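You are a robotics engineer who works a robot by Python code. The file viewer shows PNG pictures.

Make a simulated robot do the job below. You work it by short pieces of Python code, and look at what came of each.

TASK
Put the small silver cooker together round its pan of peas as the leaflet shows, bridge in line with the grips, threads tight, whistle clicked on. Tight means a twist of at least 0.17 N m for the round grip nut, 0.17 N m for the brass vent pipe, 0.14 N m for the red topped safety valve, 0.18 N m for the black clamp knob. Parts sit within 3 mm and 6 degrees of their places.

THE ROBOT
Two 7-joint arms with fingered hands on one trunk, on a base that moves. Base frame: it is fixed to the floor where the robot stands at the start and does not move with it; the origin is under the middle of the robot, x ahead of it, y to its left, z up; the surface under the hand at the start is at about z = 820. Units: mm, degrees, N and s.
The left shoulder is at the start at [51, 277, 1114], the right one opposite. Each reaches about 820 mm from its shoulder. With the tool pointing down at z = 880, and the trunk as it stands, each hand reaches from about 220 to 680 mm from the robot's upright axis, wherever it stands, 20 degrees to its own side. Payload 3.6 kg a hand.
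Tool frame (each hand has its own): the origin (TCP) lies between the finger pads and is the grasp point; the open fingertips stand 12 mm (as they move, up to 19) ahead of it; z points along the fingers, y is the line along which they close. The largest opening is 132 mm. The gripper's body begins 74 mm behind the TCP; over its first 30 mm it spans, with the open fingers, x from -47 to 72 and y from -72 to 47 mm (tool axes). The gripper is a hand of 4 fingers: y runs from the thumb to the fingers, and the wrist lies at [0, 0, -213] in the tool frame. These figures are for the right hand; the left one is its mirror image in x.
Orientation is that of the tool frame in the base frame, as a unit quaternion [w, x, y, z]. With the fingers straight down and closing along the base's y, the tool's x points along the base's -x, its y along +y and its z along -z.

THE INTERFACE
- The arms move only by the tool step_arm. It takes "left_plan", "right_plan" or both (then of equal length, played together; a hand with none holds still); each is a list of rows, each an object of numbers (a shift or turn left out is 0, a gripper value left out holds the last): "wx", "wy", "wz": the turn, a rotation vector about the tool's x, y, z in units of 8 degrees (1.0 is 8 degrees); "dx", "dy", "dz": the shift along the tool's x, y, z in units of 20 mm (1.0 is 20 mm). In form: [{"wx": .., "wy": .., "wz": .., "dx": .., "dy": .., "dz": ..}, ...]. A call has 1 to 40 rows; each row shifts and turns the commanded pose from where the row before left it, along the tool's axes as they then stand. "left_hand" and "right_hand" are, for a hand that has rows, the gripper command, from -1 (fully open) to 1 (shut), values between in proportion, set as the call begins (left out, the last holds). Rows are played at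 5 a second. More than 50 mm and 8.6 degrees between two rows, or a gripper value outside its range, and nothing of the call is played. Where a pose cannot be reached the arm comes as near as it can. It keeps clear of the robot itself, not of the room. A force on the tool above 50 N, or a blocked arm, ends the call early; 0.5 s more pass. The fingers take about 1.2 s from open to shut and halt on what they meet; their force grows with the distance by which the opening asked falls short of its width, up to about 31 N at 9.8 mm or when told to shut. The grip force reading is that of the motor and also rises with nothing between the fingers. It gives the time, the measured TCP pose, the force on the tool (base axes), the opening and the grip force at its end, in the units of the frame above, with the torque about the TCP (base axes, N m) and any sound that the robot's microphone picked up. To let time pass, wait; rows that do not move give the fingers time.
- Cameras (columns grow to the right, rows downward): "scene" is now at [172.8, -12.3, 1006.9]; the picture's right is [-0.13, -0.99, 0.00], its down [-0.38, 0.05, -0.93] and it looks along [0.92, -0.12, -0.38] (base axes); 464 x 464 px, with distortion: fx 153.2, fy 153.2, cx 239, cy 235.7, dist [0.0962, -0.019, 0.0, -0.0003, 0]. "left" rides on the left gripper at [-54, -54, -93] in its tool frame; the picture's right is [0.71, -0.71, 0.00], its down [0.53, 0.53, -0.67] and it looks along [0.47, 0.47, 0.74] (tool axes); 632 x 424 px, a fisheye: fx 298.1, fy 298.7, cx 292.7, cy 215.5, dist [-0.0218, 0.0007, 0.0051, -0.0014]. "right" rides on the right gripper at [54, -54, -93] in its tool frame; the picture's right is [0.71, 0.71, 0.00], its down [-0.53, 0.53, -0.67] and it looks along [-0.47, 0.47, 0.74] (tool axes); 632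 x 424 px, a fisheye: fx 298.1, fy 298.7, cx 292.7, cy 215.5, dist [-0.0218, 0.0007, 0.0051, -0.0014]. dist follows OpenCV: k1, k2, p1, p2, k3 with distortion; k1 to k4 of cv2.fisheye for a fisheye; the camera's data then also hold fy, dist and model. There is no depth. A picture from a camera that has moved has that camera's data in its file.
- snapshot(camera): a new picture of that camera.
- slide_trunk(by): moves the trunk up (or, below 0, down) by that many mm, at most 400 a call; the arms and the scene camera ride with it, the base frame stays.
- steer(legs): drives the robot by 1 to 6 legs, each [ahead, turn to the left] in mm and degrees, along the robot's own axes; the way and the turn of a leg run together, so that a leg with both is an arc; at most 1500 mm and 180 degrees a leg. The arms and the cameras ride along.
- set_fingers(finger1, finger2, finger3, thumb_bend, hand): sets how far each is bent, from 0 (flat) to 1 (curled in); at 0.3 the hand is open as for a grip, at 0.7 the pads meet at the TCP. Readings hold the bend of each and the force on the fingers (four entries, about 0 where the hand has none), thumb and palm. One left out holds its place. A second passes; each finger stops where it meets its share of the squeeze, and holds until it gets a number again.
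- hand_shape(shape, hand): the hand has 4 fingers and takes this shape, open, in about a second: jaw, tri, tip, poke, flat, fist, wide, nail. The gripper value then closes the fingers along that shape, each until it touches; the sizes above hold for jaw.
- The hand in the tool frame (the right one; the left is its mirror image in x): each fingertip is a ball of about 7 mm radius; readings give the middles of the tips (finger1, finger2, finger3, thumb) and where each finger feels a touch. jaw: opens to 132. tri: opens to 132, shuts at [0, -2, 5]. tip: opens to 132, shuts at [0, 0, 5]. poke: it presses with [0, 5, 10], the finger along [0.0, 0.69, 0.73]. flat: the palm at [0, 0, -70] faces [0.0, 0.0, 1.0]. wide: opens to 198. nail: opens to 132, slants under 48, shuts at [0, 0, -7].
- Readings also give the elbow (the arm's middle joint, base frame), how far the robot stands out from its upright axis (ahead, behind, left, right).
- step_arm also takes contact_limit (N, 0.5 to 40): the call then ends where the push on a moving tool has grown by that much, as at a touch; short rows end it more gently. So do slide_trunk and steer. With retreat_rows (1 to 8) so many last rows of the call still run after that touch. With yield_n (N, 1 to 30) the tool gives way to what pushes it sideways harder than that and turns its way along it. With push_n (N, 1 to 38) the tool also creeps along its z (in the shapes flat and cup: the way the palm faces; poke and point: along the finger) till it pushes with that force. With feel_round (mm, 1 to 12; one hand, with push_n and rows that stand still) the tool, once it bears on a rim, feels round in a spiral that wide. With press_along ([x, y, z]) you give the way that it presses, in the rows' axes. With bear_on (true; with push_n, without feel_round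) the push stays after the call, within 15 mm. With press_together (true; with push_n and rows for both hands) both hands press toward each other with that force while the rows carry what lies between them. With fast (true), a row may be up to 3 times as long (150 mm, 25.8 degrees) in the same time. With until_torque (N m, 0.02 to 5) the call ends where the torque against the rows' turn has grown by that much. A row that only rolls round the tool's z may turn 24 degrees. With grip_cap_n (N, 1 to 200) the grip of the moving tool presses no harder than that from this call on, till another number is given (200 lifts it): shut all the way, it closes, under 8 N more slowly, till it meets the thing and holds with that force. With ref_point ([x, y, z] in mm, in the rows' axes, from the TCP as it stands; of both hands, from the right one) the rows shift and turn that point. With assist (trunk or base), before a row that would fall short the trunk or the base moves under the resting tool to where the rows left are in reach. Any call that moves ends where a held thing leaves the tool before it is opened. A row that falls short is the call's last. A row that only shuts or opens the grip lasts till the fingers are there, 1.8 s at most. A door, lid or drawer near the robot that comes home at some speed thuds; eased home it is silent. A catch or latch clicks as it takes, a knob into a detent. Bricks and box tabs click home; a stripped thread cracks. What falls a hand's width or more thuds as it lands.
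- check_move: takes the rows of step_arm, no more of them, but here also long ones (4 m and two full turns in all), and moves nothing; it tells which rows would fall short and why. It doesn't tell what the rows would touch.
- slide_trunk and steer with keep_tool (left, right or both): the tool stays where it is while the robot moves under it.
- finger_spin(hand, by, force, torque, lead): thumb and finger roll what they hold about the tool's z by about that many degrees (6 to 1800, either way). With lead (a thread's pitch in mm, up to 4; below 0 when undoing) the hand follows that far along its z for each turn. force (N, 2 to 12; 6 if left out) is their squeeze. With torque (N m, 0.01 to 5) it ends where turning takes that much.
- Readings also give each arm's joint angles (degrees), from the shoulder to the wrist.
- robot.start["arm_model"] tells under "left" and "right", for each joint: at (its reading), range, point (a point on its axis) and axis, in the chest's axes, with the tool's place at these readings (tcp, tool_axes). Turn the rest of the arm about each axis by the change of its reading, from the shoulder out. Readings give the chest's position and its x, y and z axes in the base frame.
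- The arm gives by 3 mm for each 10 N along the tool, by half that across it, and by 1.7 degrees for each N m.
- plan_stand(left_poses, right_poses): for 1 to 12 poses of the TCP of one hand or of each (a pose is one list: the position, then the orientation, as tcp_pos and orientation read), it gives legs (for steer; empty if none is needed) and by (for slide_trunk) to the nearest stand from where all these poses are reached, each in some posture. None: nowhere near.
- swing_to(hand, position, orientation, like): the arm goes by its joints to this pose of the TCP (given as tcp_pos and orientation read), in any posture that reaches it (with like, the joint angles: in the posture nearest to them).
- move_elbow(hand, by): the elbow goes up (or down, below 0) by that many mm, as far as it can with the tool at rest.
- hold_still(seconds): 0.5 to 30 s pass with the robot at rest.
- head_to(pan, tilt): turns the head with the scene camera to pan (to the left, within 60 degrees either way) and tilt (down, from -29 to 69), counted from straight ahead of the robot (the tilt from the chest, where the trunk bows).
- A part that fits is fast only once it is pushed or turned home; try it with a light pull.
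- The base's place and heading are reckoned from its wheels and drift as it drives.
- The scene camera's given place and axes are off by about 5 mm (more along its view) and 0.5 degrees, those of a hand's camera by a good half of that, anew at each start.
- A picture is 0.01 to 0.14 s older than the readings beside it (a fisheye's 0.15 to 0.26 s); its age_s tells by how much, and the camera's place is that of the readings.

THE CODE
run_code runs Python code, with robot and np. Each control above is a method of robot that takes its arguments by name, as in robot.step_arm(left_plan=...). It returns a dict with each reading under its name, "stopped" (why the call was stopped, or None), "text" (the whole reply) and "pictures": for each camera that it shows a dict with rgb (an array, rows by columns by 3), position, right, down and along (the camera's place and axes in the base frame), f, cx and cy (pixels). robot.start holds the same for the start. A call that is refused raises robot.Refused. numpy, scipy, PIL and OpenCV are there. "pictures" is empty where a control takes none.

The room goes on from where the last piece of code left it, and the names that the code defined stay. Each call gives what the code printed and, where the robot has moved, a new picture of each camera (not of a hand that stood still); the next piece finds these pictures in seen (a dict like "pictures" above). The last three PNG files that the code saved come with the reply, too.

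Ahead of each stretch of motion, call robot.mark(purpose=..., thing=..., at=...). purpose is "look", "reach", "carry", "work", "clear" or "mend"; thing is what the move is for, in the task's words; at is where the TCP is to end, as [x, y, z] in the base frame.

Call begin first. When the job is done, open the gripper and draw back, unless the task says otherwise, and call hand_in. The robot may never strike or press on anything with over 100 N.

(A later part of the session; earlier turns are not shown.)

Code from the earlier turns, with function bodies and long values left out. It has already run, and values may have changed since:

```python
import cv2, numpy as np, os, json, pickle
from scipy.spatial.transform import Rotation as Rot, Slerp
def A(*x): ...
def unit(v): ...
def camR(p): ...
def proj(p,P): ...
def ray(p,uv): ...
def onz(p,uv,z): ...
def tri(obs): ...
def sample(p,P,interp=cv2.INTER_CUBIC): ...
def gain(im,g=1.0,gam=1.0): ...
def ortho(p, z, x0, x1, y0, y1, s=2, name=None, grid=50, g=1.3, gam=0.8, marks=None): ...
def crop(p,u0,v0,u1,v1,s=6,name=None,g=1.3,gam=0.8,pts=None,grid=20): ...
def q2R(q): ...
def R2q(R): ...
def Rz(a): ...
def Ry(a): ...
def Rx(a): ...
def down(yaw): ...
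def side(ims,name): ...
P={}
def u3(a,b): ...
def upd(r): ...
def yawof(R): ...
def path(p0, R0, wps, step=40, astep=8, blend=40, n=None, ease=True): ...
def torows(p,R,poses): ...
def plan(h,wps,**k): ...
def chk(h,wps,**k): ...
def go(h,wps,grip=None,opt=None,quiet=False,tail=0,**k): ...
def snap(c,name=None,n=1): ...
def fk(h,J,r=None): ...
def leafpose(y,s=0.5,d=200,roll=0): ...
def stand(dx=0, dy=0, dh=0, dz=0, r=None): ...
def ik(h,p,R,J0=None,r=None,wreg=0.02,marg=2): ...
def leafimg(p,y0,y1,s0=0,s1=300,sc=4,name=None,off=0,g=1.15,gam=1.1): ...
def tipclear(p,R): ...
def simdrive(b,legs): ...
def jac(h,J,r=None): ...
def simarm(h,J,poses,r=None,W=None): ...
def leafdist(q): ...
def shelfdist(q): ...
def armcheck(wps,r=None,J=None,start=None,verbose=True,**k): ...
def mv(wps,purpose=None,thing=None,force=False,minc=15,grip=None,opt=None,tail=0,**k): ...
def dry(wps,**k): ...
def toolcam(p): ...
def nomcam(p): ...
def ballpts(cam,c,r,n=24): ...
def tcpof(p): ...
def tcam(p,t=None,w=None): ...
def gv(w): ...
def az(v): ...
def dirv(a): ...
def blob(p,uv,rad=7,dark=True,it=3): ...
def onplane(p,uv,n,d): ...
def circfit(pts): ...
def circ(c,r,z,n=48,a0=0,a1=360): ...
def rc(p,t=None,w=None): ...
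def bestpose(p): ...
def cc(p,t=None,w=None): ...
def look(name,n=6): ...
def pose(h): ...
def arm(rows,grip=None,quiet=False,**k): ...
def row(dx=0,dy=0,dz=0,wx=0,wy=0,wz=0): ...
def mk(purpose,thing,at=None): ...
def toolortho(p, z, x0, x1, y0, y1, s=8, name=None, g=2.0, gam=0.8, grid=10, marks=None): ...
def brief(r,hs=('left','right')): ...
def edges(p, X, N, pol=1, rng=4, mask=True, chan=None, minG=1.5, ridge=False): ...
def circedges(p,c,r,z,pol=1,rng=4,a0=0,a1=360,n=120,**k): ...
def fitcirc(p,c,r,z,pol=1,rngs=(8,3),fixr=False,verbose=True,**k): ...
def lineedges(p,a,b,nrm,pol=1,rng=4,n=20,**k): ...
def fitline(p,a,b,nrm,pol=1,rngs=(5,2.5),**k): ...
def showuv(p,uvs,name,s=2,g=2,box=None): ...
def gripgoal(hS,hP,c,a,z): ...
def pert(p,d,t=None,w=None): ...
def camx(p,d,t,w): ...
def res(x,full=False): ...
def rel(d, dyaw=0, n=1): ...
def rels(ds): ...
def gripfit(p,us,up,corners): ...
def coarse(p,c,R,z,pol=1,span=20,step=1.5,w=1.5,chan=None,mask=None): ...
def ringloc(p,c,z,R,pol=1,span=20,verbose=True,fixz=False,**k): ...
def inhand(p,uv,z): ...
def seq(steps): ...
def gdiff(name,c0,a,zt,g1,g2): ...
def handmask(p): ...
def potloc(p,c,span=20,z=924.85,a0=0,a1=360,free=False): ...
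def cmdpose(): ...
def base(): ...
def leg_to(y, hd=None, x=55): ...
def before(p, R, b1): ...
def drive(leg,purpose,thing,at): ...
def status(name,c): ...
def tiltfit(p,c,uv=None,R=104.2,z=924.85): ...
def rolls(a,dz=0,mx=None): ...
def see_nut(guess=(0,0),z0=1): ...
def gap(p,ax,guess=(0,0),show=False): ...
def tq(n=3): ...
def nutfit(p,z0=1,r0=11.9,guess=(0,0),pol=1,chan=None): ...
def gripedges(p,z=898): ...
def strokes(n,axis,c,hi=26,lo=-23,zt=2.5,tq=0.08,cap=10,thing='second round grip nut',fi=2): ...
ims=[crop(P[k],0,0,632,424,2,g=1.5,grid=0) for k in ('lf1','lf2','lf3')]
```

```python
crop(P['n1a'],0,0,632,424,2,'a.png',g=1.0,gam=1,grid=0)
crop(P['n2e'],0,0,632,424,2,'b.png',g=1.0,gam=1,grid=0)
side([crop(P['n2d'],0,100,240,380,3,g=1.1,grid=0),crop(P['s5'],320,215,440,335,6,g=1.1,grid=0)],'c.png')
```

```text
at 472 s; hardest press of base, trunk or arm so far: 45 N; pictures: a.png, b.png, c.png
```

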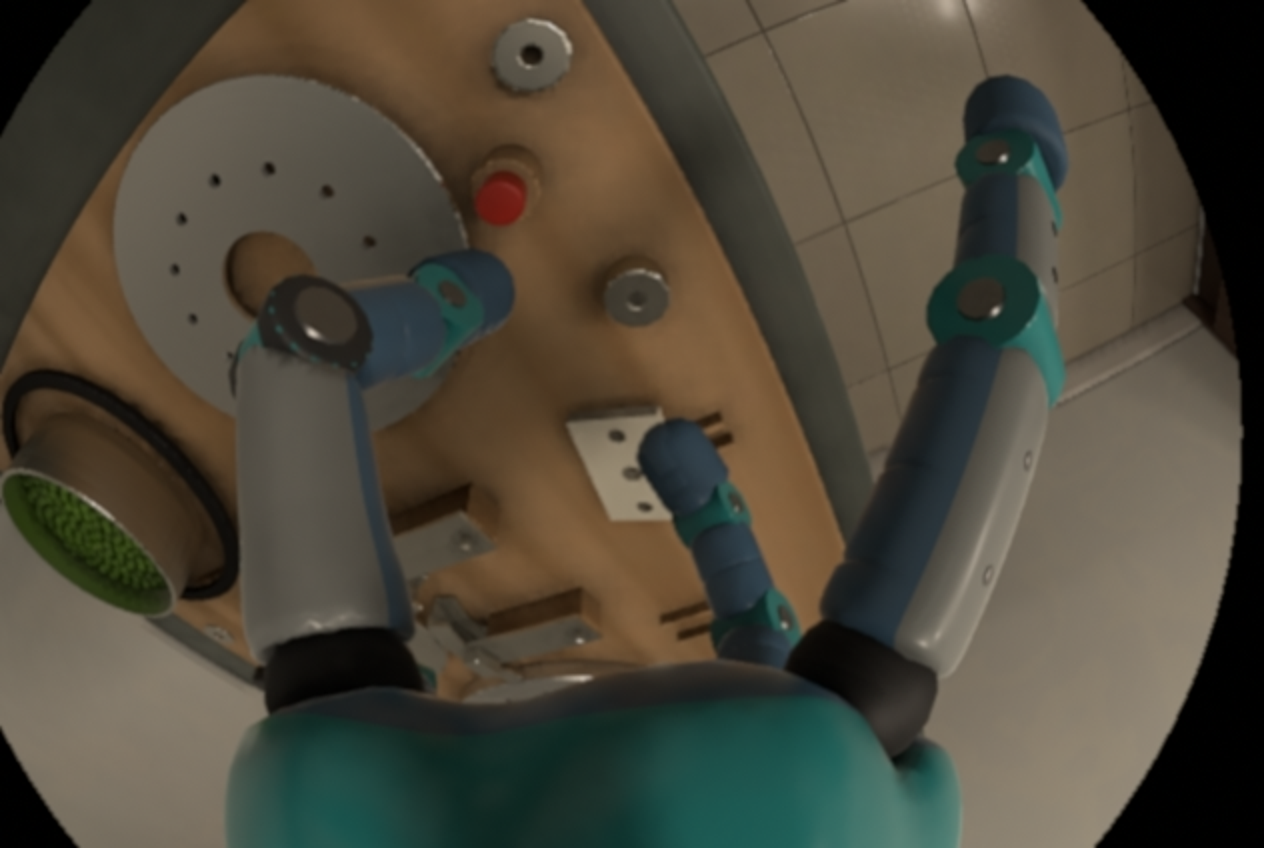

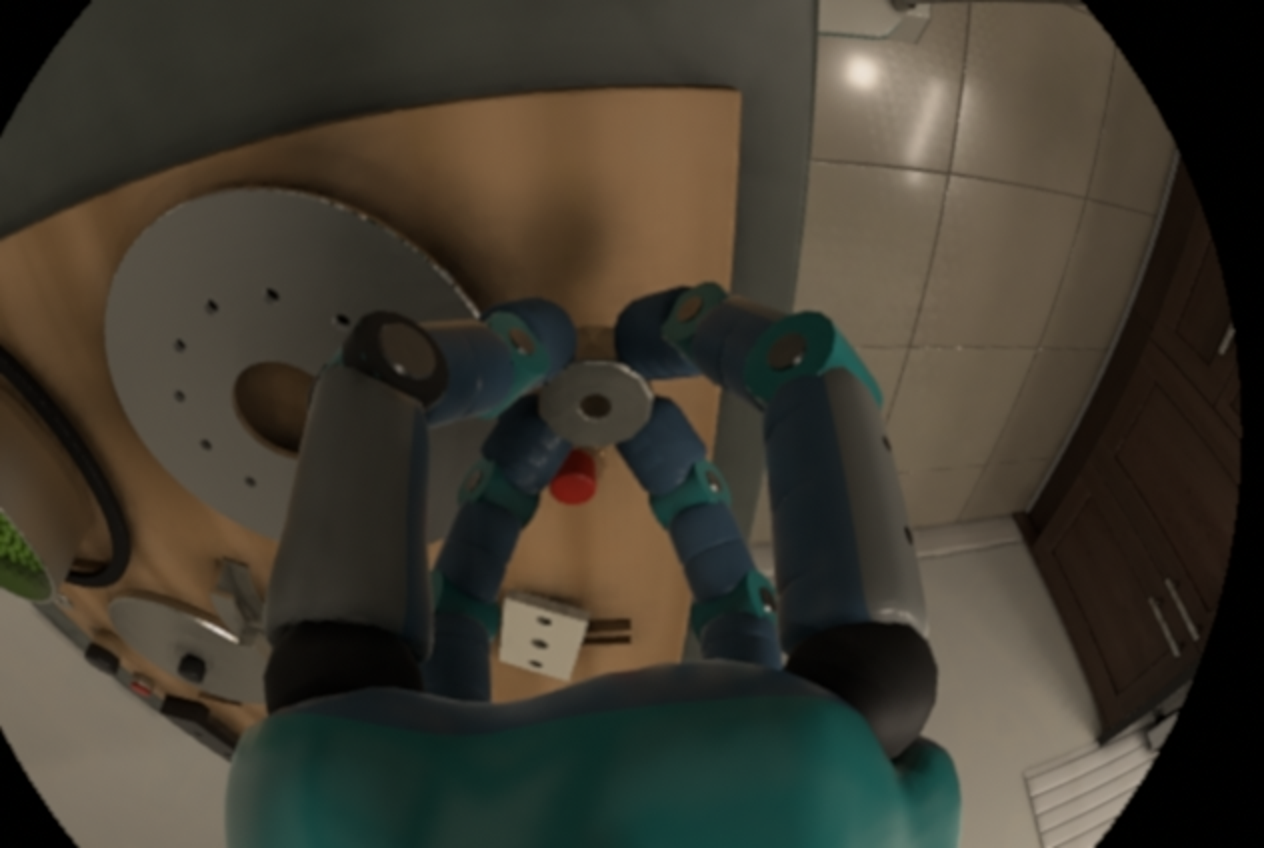

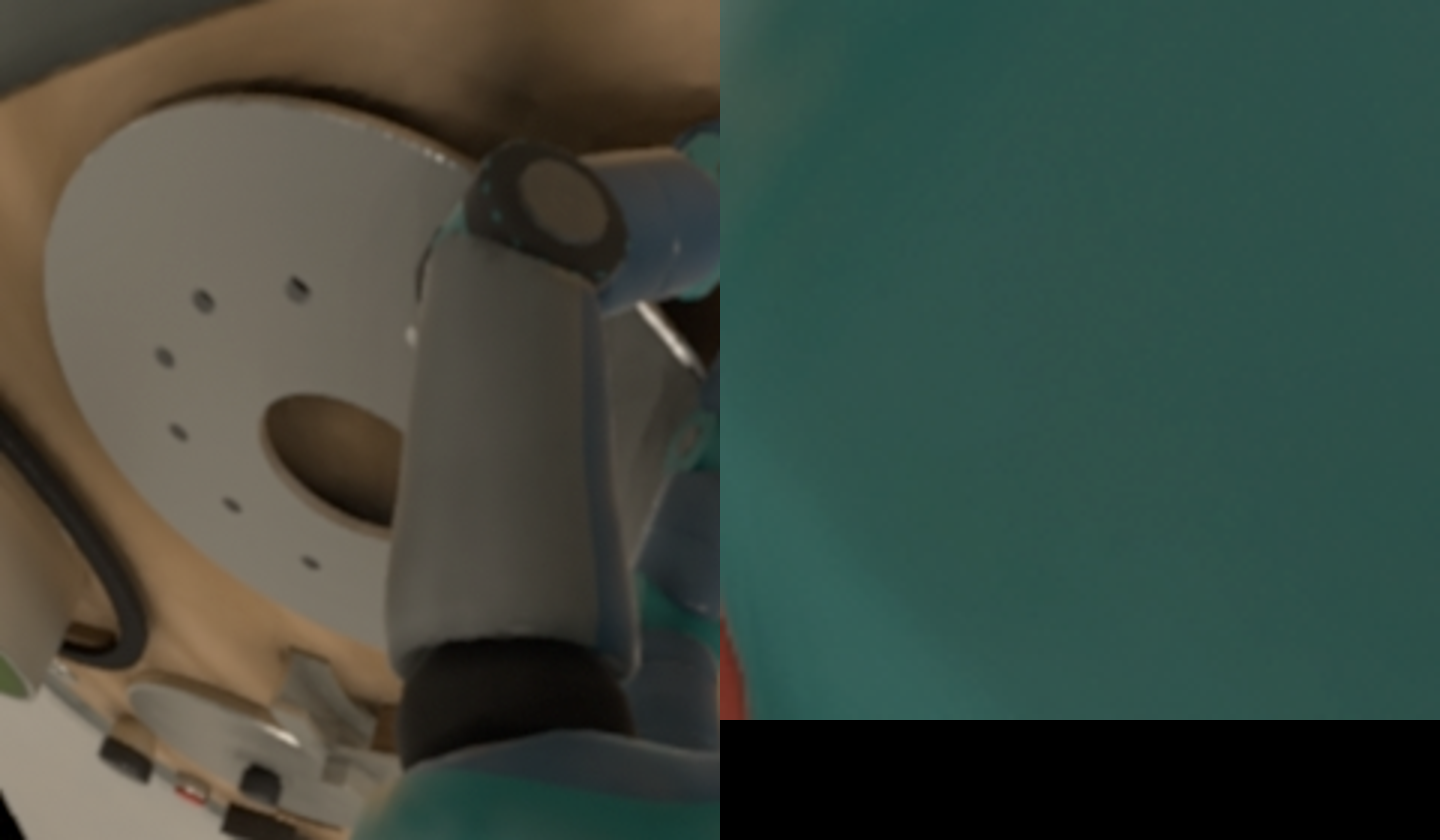

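```python
b=base(); print(b)
leg=[-785.,0.]
r=drive(leg,'reach','trivet',[457,-313,847])
p=look('t0'); s=snap('scene','s6',4)
crop(p,0,0,632,424,2,'a.png',g=1.3,grid=0)
crop(s,0,0,464,464,2,'b.png',g=1.2,grid=0)
```

```text
[ 48.3 164.5  88.2]
t 475.8 base [37.9, -584.0, 90.3] trunk -500.0
  right p [615.3, -251.1, 1005.9] yaw 21.7 tilt [-0.1  0.1] F [0.3, 0.0, -0.2] T [0.0, -0.05, 0.03] w 27.9 g 0.0 jaw
     ff [0.0, 0.1, 0.0, 0.0, 0.0, 0.0] tips [[21.1, 0.5, 5.6], [-0.4, 20.8, 4.9], [-19.9, -0.2, 5.6], [0.5, -20.8, 5.0]] J [ 14 108 -31 102 105 -70 -15] elb z 1310.4
  look t0 tcp [ 615.3 -251.3 1006.2] yaw 21.7 tilt [-0.2  0.1]
at 476 s; hardest press of base, trunk or arm so far: 45 N; pictures: scene, right, left, a.png, b.png
```

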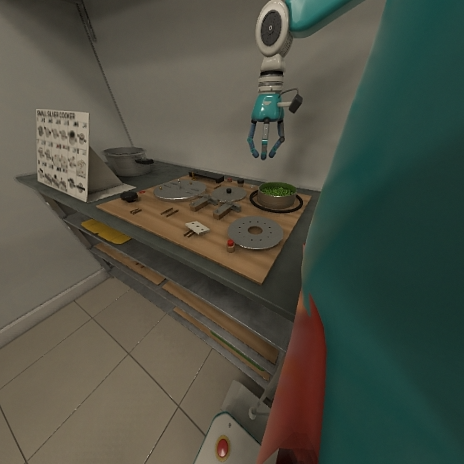

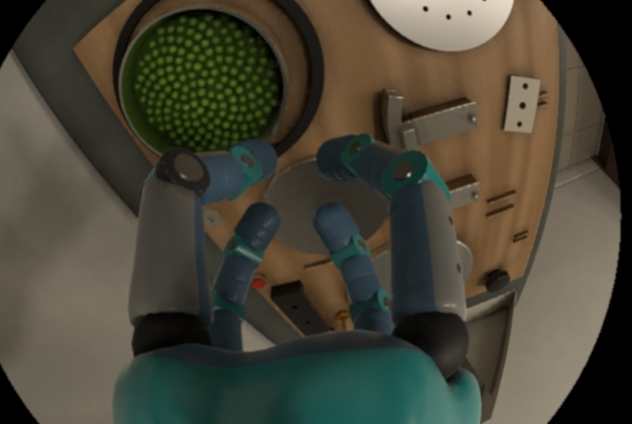

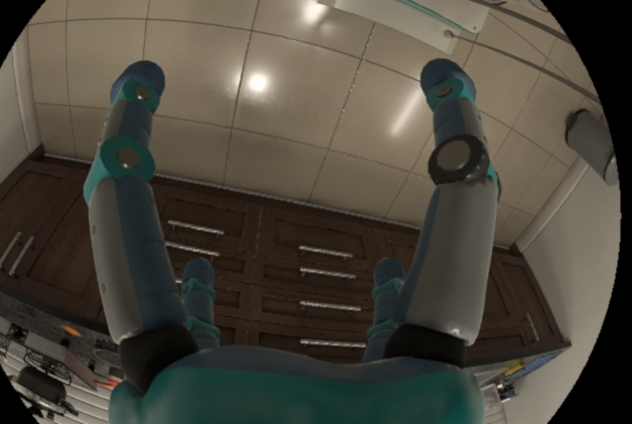

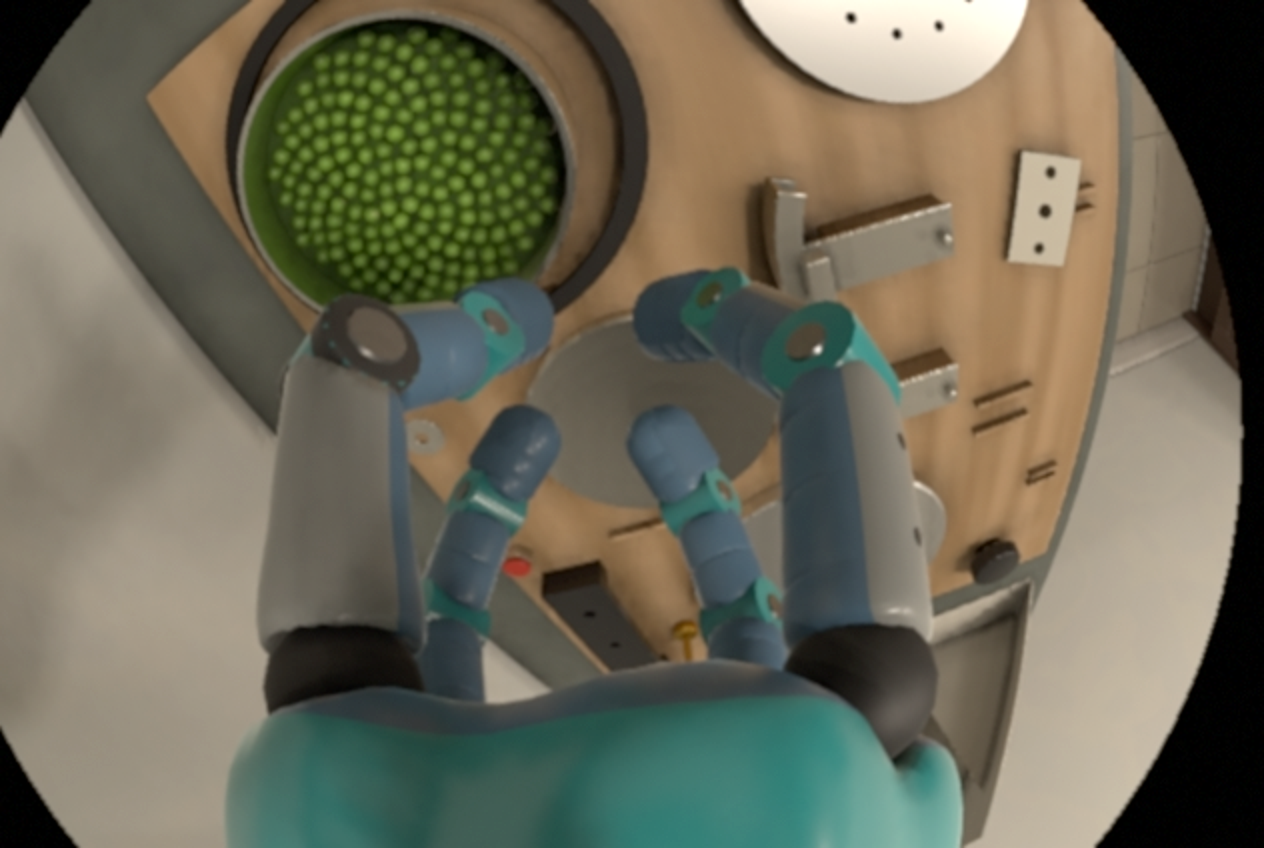

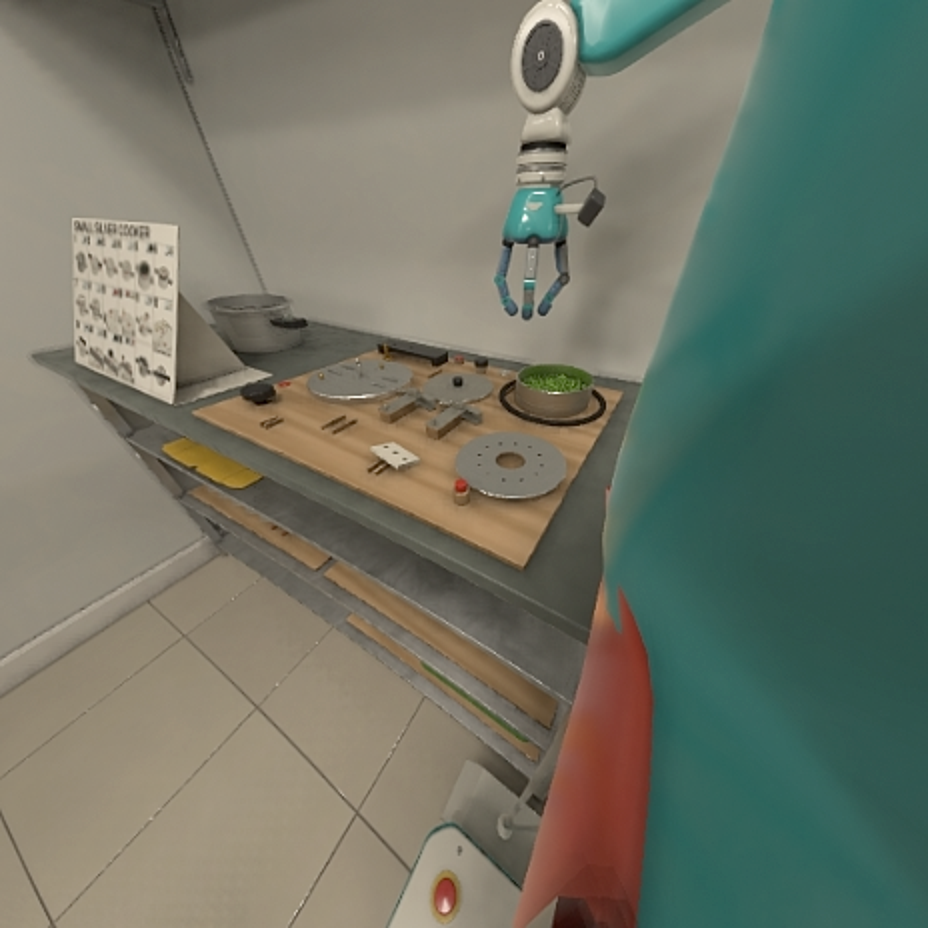

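```python
p=cc(P['t0']); s=P['s6']
c,r_,uv=fitcirc(p,(450,-305),78.5,843.5,1,rngs=(14,5,2),fixr=True)
c,r_,uv=fitcirc(p,c,78.5,843.5,1,rngs=(3,2))
TC=c
print('scene: hole centre',onz(s,A(254.8,230.0),843.5))
# pan rim
c2=coarse(p,(685,-290),73,880,1,25); print(c2)
for z in (875,880,885):
    c3,r3,uv3=fitcirc(p,c2,73,z,0,rngs=(4,2))
showuv(p,[uv,uv3],'a.png',g=1.3)
crop(s,235,165,315,225,12,'b.png',g=1.2,grid=10)
print(onz(s,A(278,188),880))
```

```text
circle [ 448.1  -314.77] r 78.50 z 843.5 n 45 inl 45 med 0.26
  circle [ 447.73 -316.3 ] r 79.83 z 843.5 n 45 inl 45 med 0.05
scene: hole centre [ 455.67 -318.14  843.5 ]
[ 681. -288.]
  circle [ 682.11 -291.86] r 72.63 z 875 n 66 inl 40 med 0.64
  circle [ 679.96 -292.83] r 71.14 z 880 n 64 inl 39 med 0.63
  circle [ 679.62 -290.73] r 70.18 z 885 n 66 inl 54 med 0.25
[ 709.57 -293.95  880.  ]
at 476 s; hardest press of base, trunk or arm so far: 45 N; pictures: a.png, b.png
```

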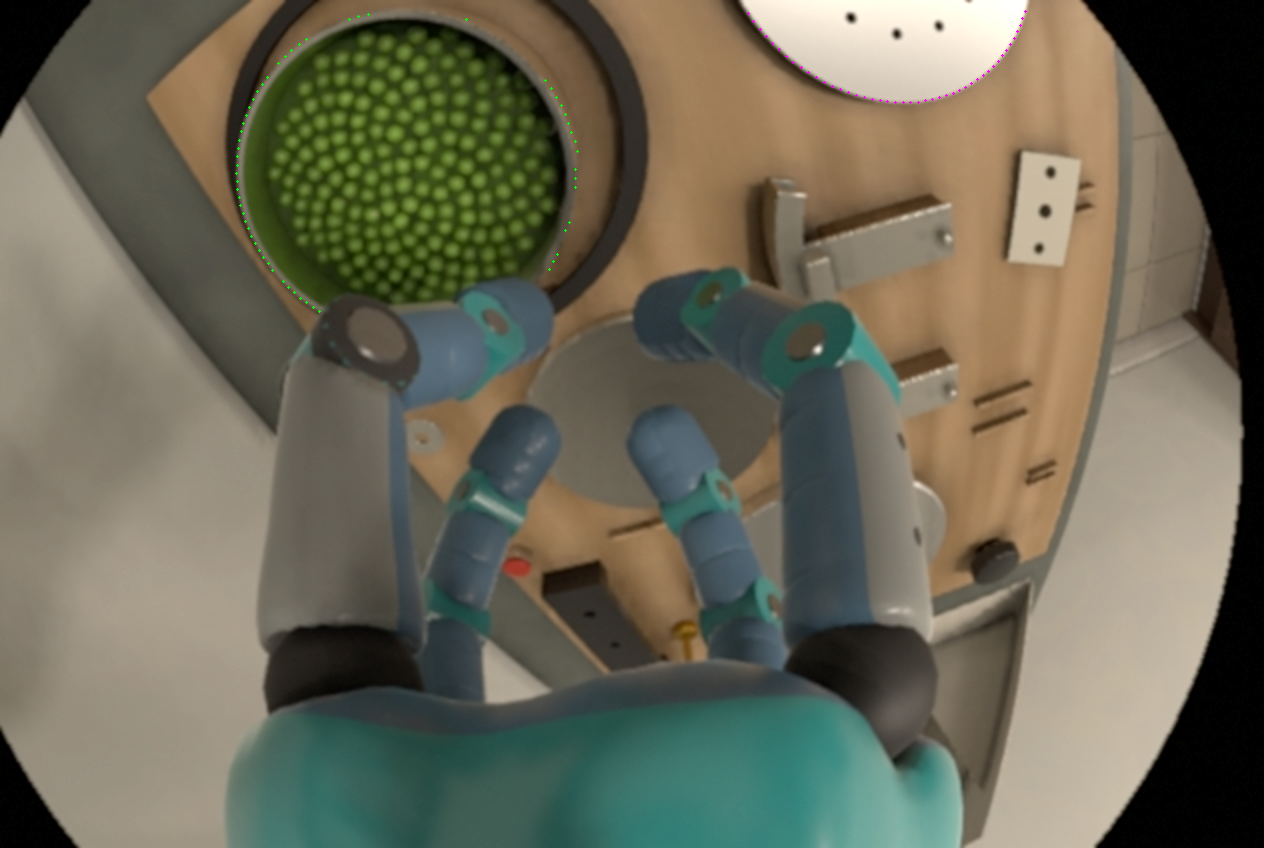

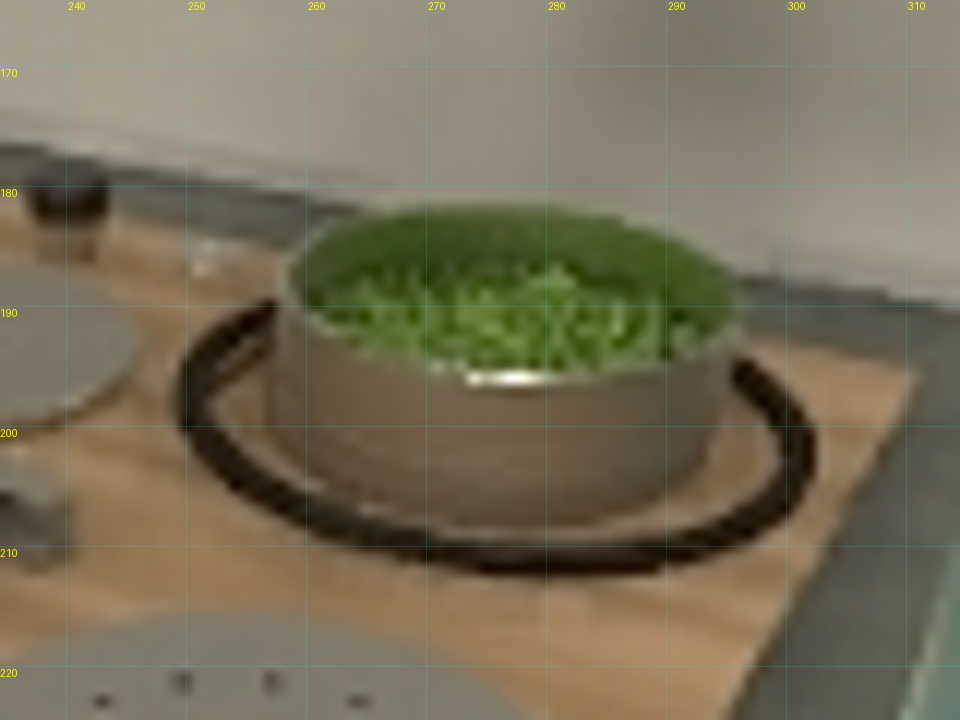

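```python
def lean(yaw,t):
    u=dirv(225+yaw); return Rot.from_rotvec(np.cross(u,[0,0,1])*np.radians(t)).as_matrix()@down(yaw)
RT=lean(22,5)
r=mv([(A(448,-315.5,935),RT),(A(448,-315.5,885),RT)],'reach','trivet',grip=gv(2),tail=1)
p=look('t1')
c,r_,uv=fitcirc(p,(448,-315.5),78.5,843.5,1,rngs=(8,3,2))
c2,r2,uv2=fitcirc(p,c,20,843.5,-1,rngs=(8,3,2))
showuv(p,[uv,uv2],'a.png',g=1.2)
```

```text
clear: shelf 116 leaflet arm 494 hand 478 | elbow z 1201..1311 end [ 629. -505. 1202.] J [ 14.  88. -39. 128.  77. -72.  22.] err 0.0
t 477.7 base [37.9, -583.5, 90.3] trunk -500.0
  right p [448.6, -314.4, 883.4] yaw 22.0 tilt [-1.9 -4.5] F [0.8, -0.2, -0.3] T [0.03, 0.0, 0.01] w 0.2 g 21.5 jaw
     ff [0.0, 0.0, 0.0, 0.0, 0.1, 0.1] tips [[5.4, -0.1, 6.1], [0.7, 4.9, 6.4], [-5.8, -0.2, 5.0], [-0.6, -4.7, 4.9]] J [ 13  88 -38 128  76 -72  23] elb z 1205.3
  look t1 tcp [ 448.  -315.5  883.5] yaw 22.1 tilt [-1.9 -4.4]
  circle [ 447.3 -316.2] r 78.62 z 843.5 n 66 inl 66 med 0.08
  circle [ 447.21 -316.73] r 21.26 z 843.5 n 64 inl 64 med 0.05
at 478 s; hardest press of base, trunk or arm so far: 45 N; pictures: scene, right, a.png
```

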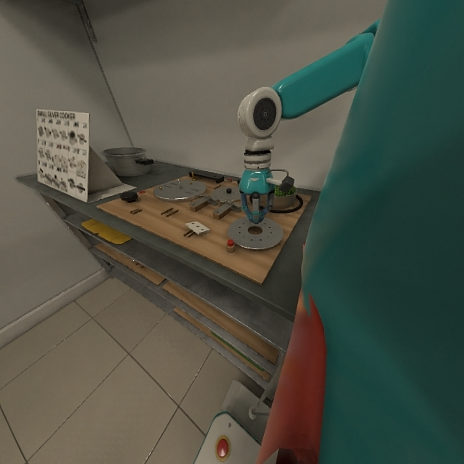

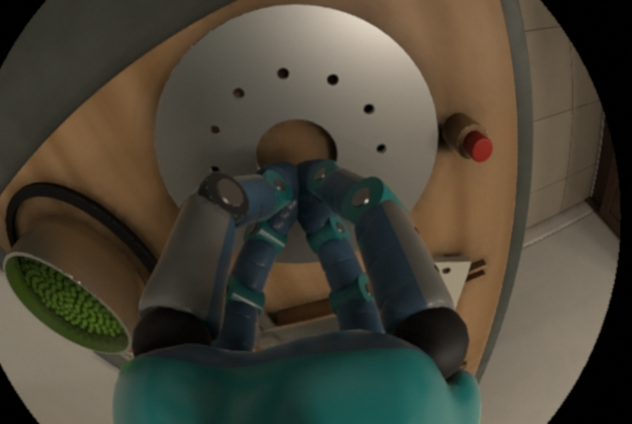

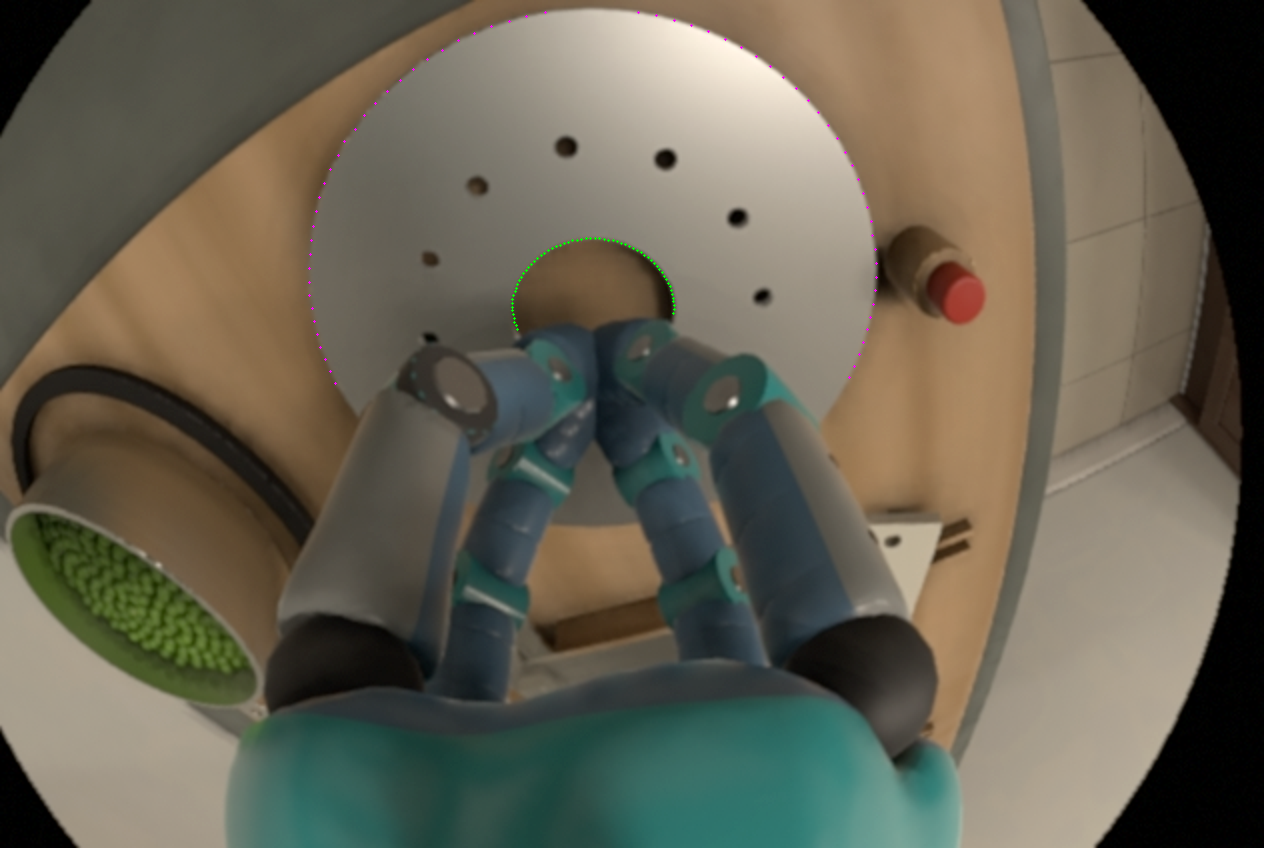

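```python
p=cc(P['t1']); cam=tcam(p)
for nm,uv,n,d in (('thumb DIP',(560/2-.25,370/2-.25),(1,0,0),7.5),('thumb PIP',(460/2-.25,392/2-.25),(1,0,0),9),('f1 DIP',(640/2-.25,348/2-.25),(0,1,0),-7.5),('f1 PIP',(722/2-.25,395/2-.25),(0,1,0),-9),('f2 DIP',(680/2-.25,458/2-.25),(1,0,0),7.5),('f2 PIP',(738/2-.25,575/2-.25),(1,0,0),9),('f3 DIP',(503/2-.25,458/2-.25),(0,1,0),-7.5)):
    print(nm,onplane(cam,A(uv),n,d))
p0=cc(P['t0']); cam=tcam(p0)
for nm,uv,n,d in (('thumb DIP',(497/2-.25,322/2-.25),(1,0,0),7.5),('thumb PIP',(378/2-.25,337/2-.25),(1,0,0),9),('f1 DIP',(710/2-.25,295/2-.25),(0,1,0),-7.5),('f1 PIP',(806/2-.25,341/2-.25),(0,1,0),-9),('f2 DIP',(722/2-.25,490/2-.25),(1,0,0),7.5),('f2 PIP',(776/2-.25,602/2-.25),(1,0,0),9)):
    print('w28',nm,onplane(cam,A(uv),n,d))
s=snap('scene','s7',6)
side([crop(P['s6'],240,110,295,170,12,g=1.2,grid=0),crop(s,230,180,290,250,10,g=1.2,grid=0)],'a.png')
crop(p,200,130,400,320,6,'b.png',g=1.6,grid=0)
```

```text
thumb DIP [  7.5  -16.39 -10.79]
thumb PIP [  9.   -34.73 -34.83]
f1 DIP [18.71 -7.5  -6.33]
f1 PIP [ 32.28  -9.   -33.35]
f2 DIP [ 7.5  17.29 -8.41]
f2 PIP [  9.    29.09 -32.81]
f3 DIP [-19.46  -7.5   -6.71]
w28 thumb DIP [  7.5  -30.75 -11.11]
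w28 thumb PIP [  9.   -47.8  -35.39]
w28 f1 DIP [34.83 -7.5  -6.79]
w28 f1 PIP [ 45.94  -9.   -34.32]
w28 f2 DIP [ 7.5  32.55 -7.6 ]
w28 f2 PIP [  9.    43.63 -33.15]
at 478 s; hardest press of base, trunk or arm so far: 45 N; pictures: a.png, b.png
```

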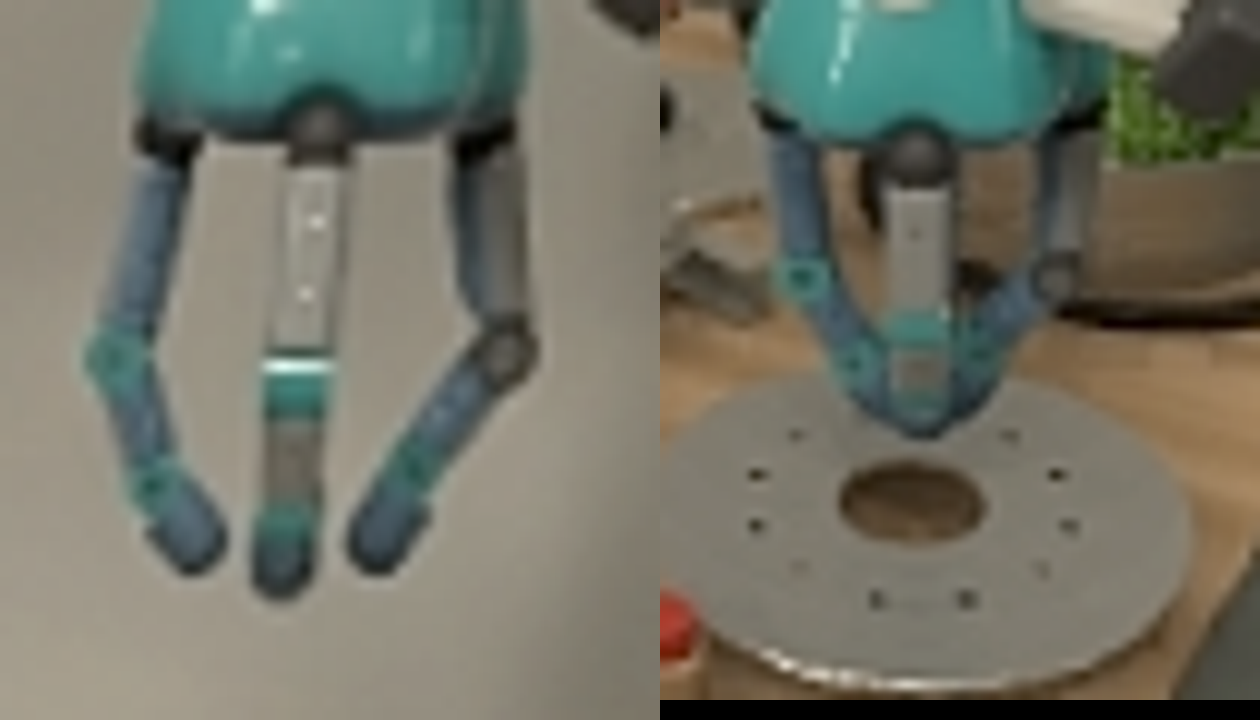

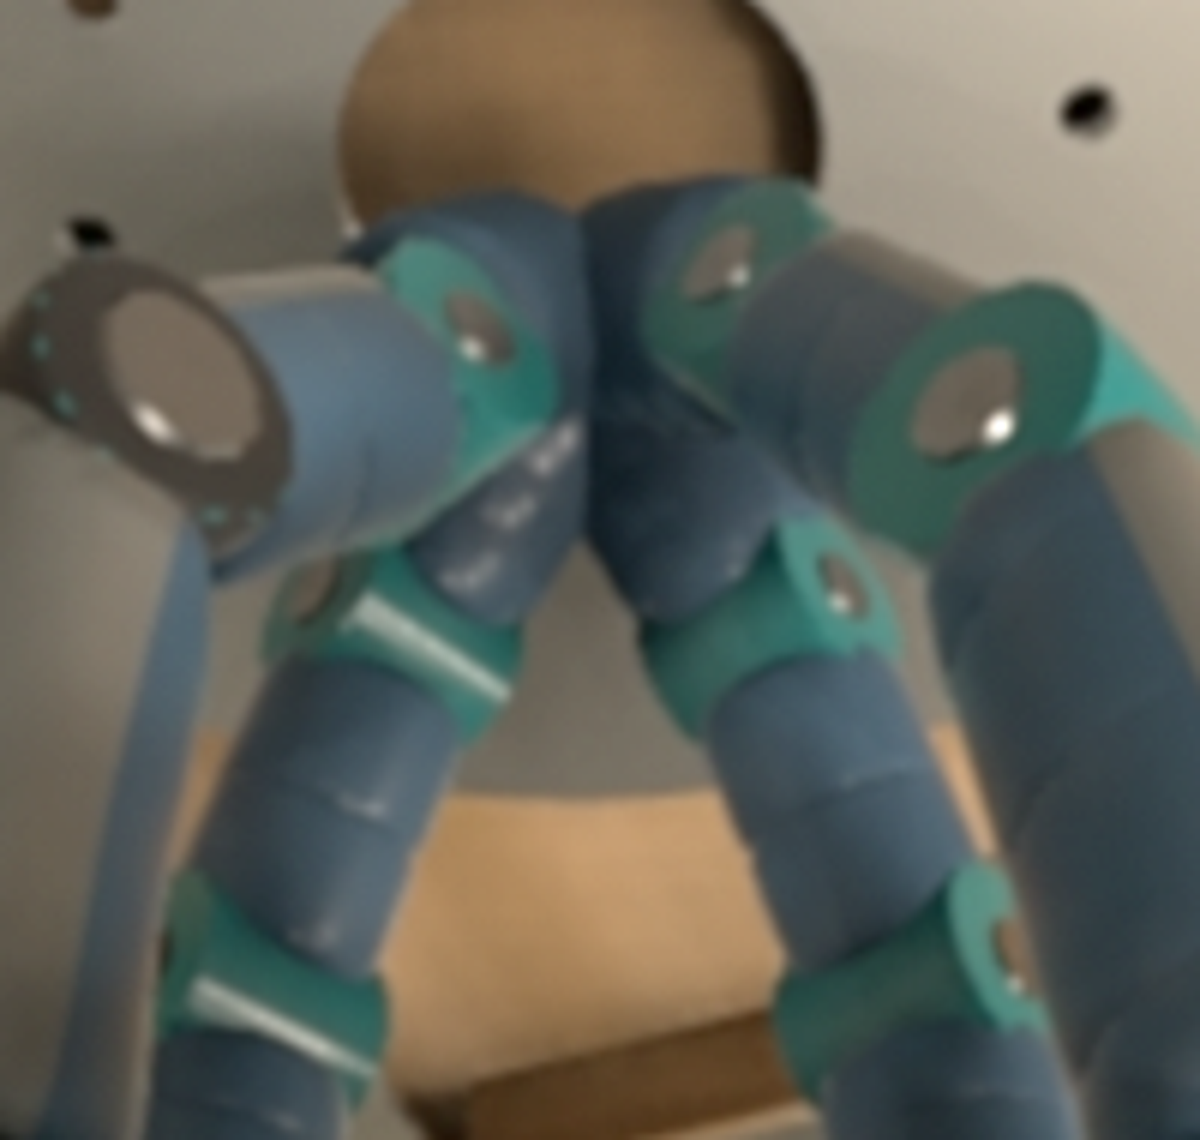

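```python
mk('reach','trivet',[447.3,-316.4,852])
r=upd(robot.hand_shape(shape='flat',hand='right')); brief(r,'right'); print(r['right_bend'] if 'right_bend' in r else [k for k in r if 'bend' in k])
p=look('t2')
r=arm([row()]*2,grip=-0.4); print([ (k,r[k]) for k in r if 'bend' in k and 'right' in k])
p2=look('t3'); s=snap('scene','s8',6)
side([crop(p,130,100,470,360,2,g=1.4,grid=0),crop(p2,130,100,470,360,2,g=1.4,grid=0)],'a.png')
crop(s,230,180,290,250,10,'b.png',g=1.2,grid=0)
```

```text
t 478.6 base [37.9, -583.5, 90.3] trunk -500.0
  right p [448.6, -314.5, 883.6] yaw 22.1 tilt [-1.9 -4.5] F [1.0, -0.1, 1.0] T [-0.01, 0.0, 0.01] w 125.9 g 0.1 flat
     ff [0.0, 0.0, 0.1, 0.0, 0.1, 0.0] tips [[15.5, 0.7, 11.9], [0.5, 21.2, 13.6], [-16.1, -0.3, 11.7], [-0.5, 14.3, -0.9]] J [ 13  88 -38 128  76 -72  23] elb z 1205.3
[0.6, 0.58, 0.6, 0.75]
  look t2 tcp [ 448.  -315.4  883.7] yaw 22.1 tilt [-1.9 -4.4]
t 484.0 base [37.9, -583.5, 90.3] trunk -500.0
  right p [448.7, -314.6, 883.7] yaw 22.1 tilt [-1.9 -4.5] F [0.2, 0.0, 0.4] T [-0.01, -0.01, -0.01] w 0.1 g 0.3 flat
     ff [0.0, 0.0, 0.0, 0.0, 0.0, 0.1] tips [[17.9, -0.1, 12.4], [0.1, 24.0, 14.5], [-18.8, -0.3, 11.9], [-0.1, 18.7, -2.8]] J [ 13  88 -38 128  76 -72  23] elb z 1205.3
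  >> left_mean force: [0.11, -0.01, -0.05]
  >> right_mean force: [-0.06, 0.01, -0.03]
[('right_bend', [0.59, 0.56, 0.59, 0.77])]
  look t3 tcp [ 448.  -315.5  883.8] yaw 22.1 tilt [-1.9 -4.4]
at 484 s; hardest press of base, trunk or arm so far: 45 N; pictures: scene, a.png, b.png
```

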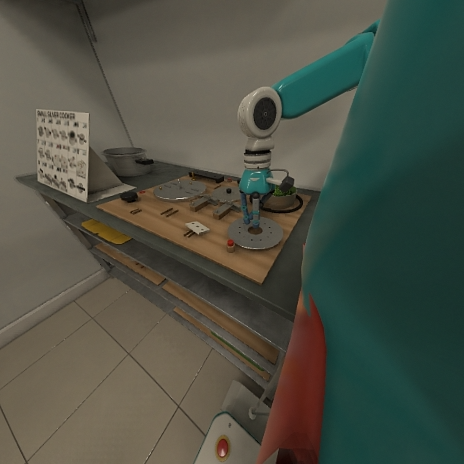

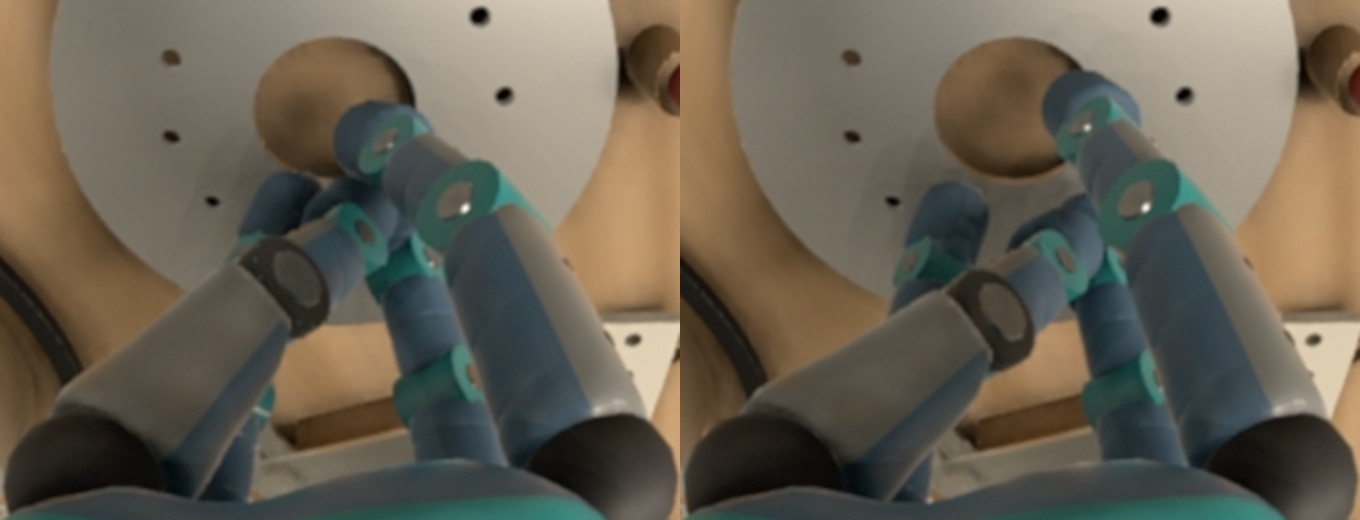

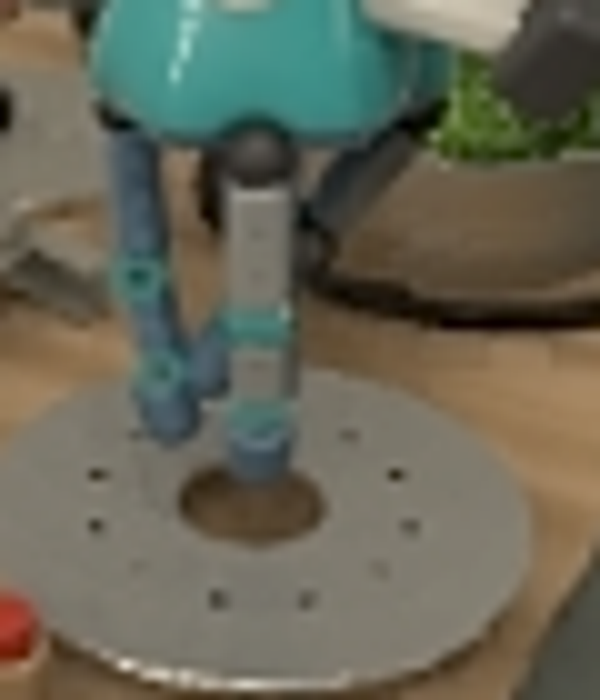

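```python
HC=A(447.3,-316.4,843.0)
p0,R0=pose('right')
tgt=HC-R0@A(0,5.0,9.0); print(tgt)
mk('reach','trivet',tgt)
r=upd(robot.set_fingers(finger1=0.69,finger2=0.69,finger3=0.69,thumb_bend=0.7,hand='right')); brief(r,'right')
r=mv([(tgt,R0)],'reach','trivet',opt=dict(contact_limit=4),step=8)
p=look('t4')
crop(p,130,60,470,360,3,'a.png',g=1.4,grid=0)
```

```text
[ 449.47 -320.34  852.26]
t 485.3 base [37.9, -583.5, 90.3] trunk -500.0
  right p [448.7, -314.6, 883.7] yaw 22.1 tilt [-1.9 -4.5] F [0.2, -0.7, 0.3] T [0.01, -0.03, 0.01] w 3.1 g 0.0 fingers
     ff [0.1, 0.1, 0.0, 0.0, 0.0, 0.0] tips [[12.9, 0.0, 8.5], [0.2, 15.1, 9.3], [-11.2, -0.3, 6.9], [-0.1, -13.2, 9.1]] J [ 13  88 -38 128  76 -72  23] elb z 1205.3
  >> left_mean force: [0.25, -0.08, -0.16]
  >> right_mean force: [0.05, -0.02, 0.04]
clear: shelf 216 leaflet arm 525 hand 525 | elbow z 1179..1197 end [ 627. -508. 1180.] J [ 11.  84. -41. 125.  71. -70.  22.] err 0.0
t 487.0 base [37.9, -583.5, 90.3] trunk -500.0
  right p [450.3, -320.3, 854.6] yaw 22.0 tilt [-1.9 -4.5] F [-1.0, -0.7, -0.5] T [0.02, -0.01, -0.05] w 0.0 g 0.0 fingers
     ff [0.0, 0.0, 0.0, 0.0, 0.0, 0.0] tips [[8.4, 0.1, 6.6], [-0.2, 8.9, 4.9], [-9.7, -0.4, 5.7], [-0.2, -8.6, 6.1]] J [ 11  85 -41 126  72 -70  22] elb z 1184.4
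  look t4 tcp [ 449.4 -321.5  853.8] yaw 22.0 tilt [-2.  -4.4]
at 487 s; hardest press of base, trunk or arm so far: 45 N; pictures: scene, right, a.png
```

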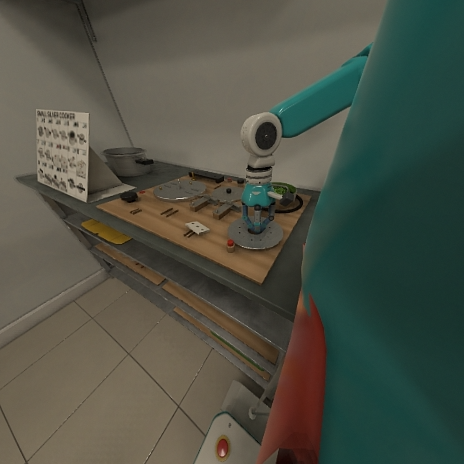

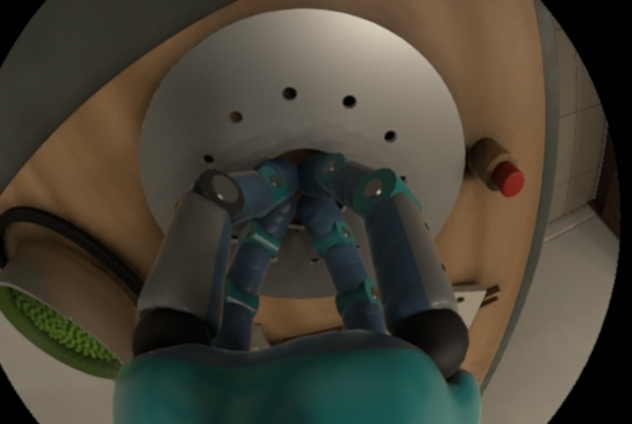

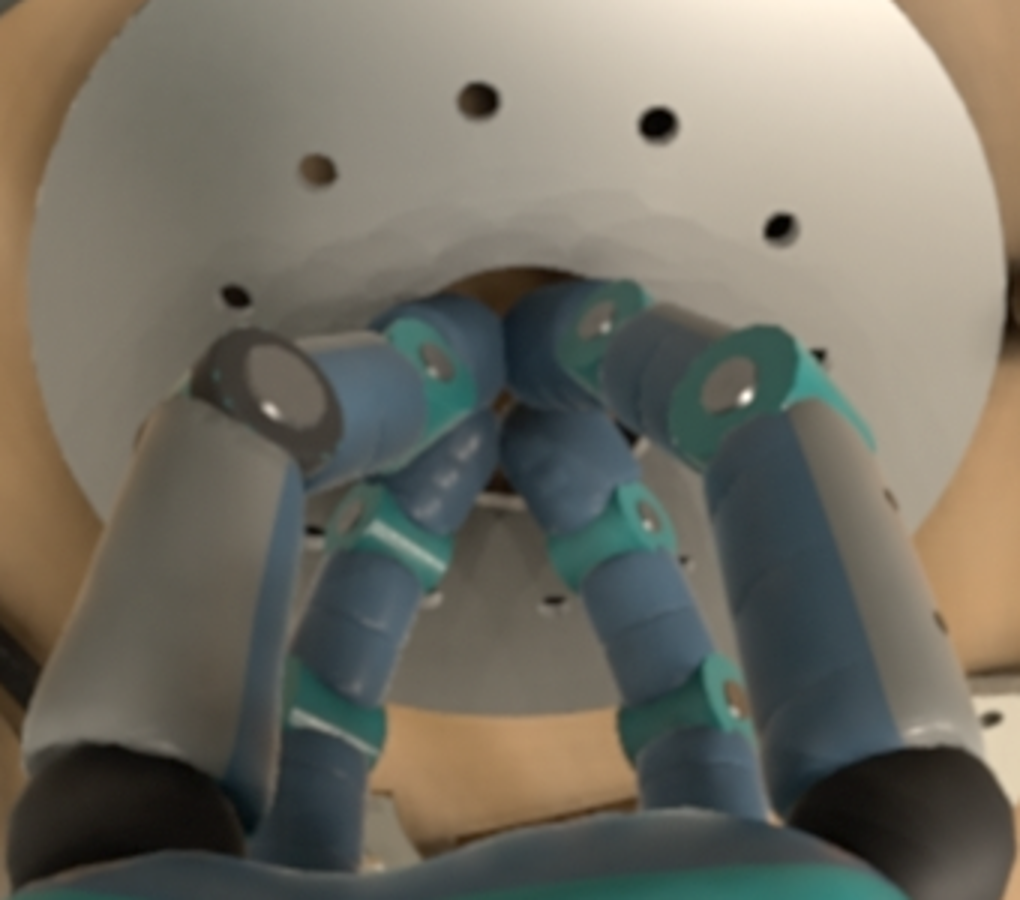

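```python
for z in (840,842,844):
    for k in ('t1','t3','t4'):
        print(k,end=' '); c,r_,uv=fitcirc(cc(P[k]),(447.3,-316.2),78.5,z,1,rngs=(8,3,2))
p=cc(P['t4']); print(p['tR'].T@(A(447.3,-316.3,843)-p['tp']))
```

```text
t1   circle [ 447.91 -314.61] r 80.56 z 840 n 66 inl 66 med 0.08
t3   circle [ 447.45 -314.56] r 80.83 z 840 n 64 inl 63 med 0.13
t4   circle [ 447.5  -316.72] r 79.80 z 840 n 66 inl 66 med 0.08
t1   circle [ 447.56 -315.52] r 79.45 z 842 n 66 inl 66 med 0.08
t3   circle [ 447.11 -315.47] r 79.71 z 842 n 64 inl 63 med 0.13
t4   circle [ 447.09 -317.93] r 78.41 z 842 n 66 inl 66 med 0.08
t1   circle [ 447.21 -316.43] r 78.34 z 844 n 66 inl 66 med 0.08
t3   circle [ 446.77 -316.38] r 78.60 z 844 n 64 inl 63 med 0.13
t4   circle [ 446.68 -319.14] r 77.03 z 844 n 66 inl 66 med 0.08
[-0.63  6.24 10.46]
at 487 s; hardest press of base, trunk or arm so far: 45 N; pictures: none, as the robot has not moved
```

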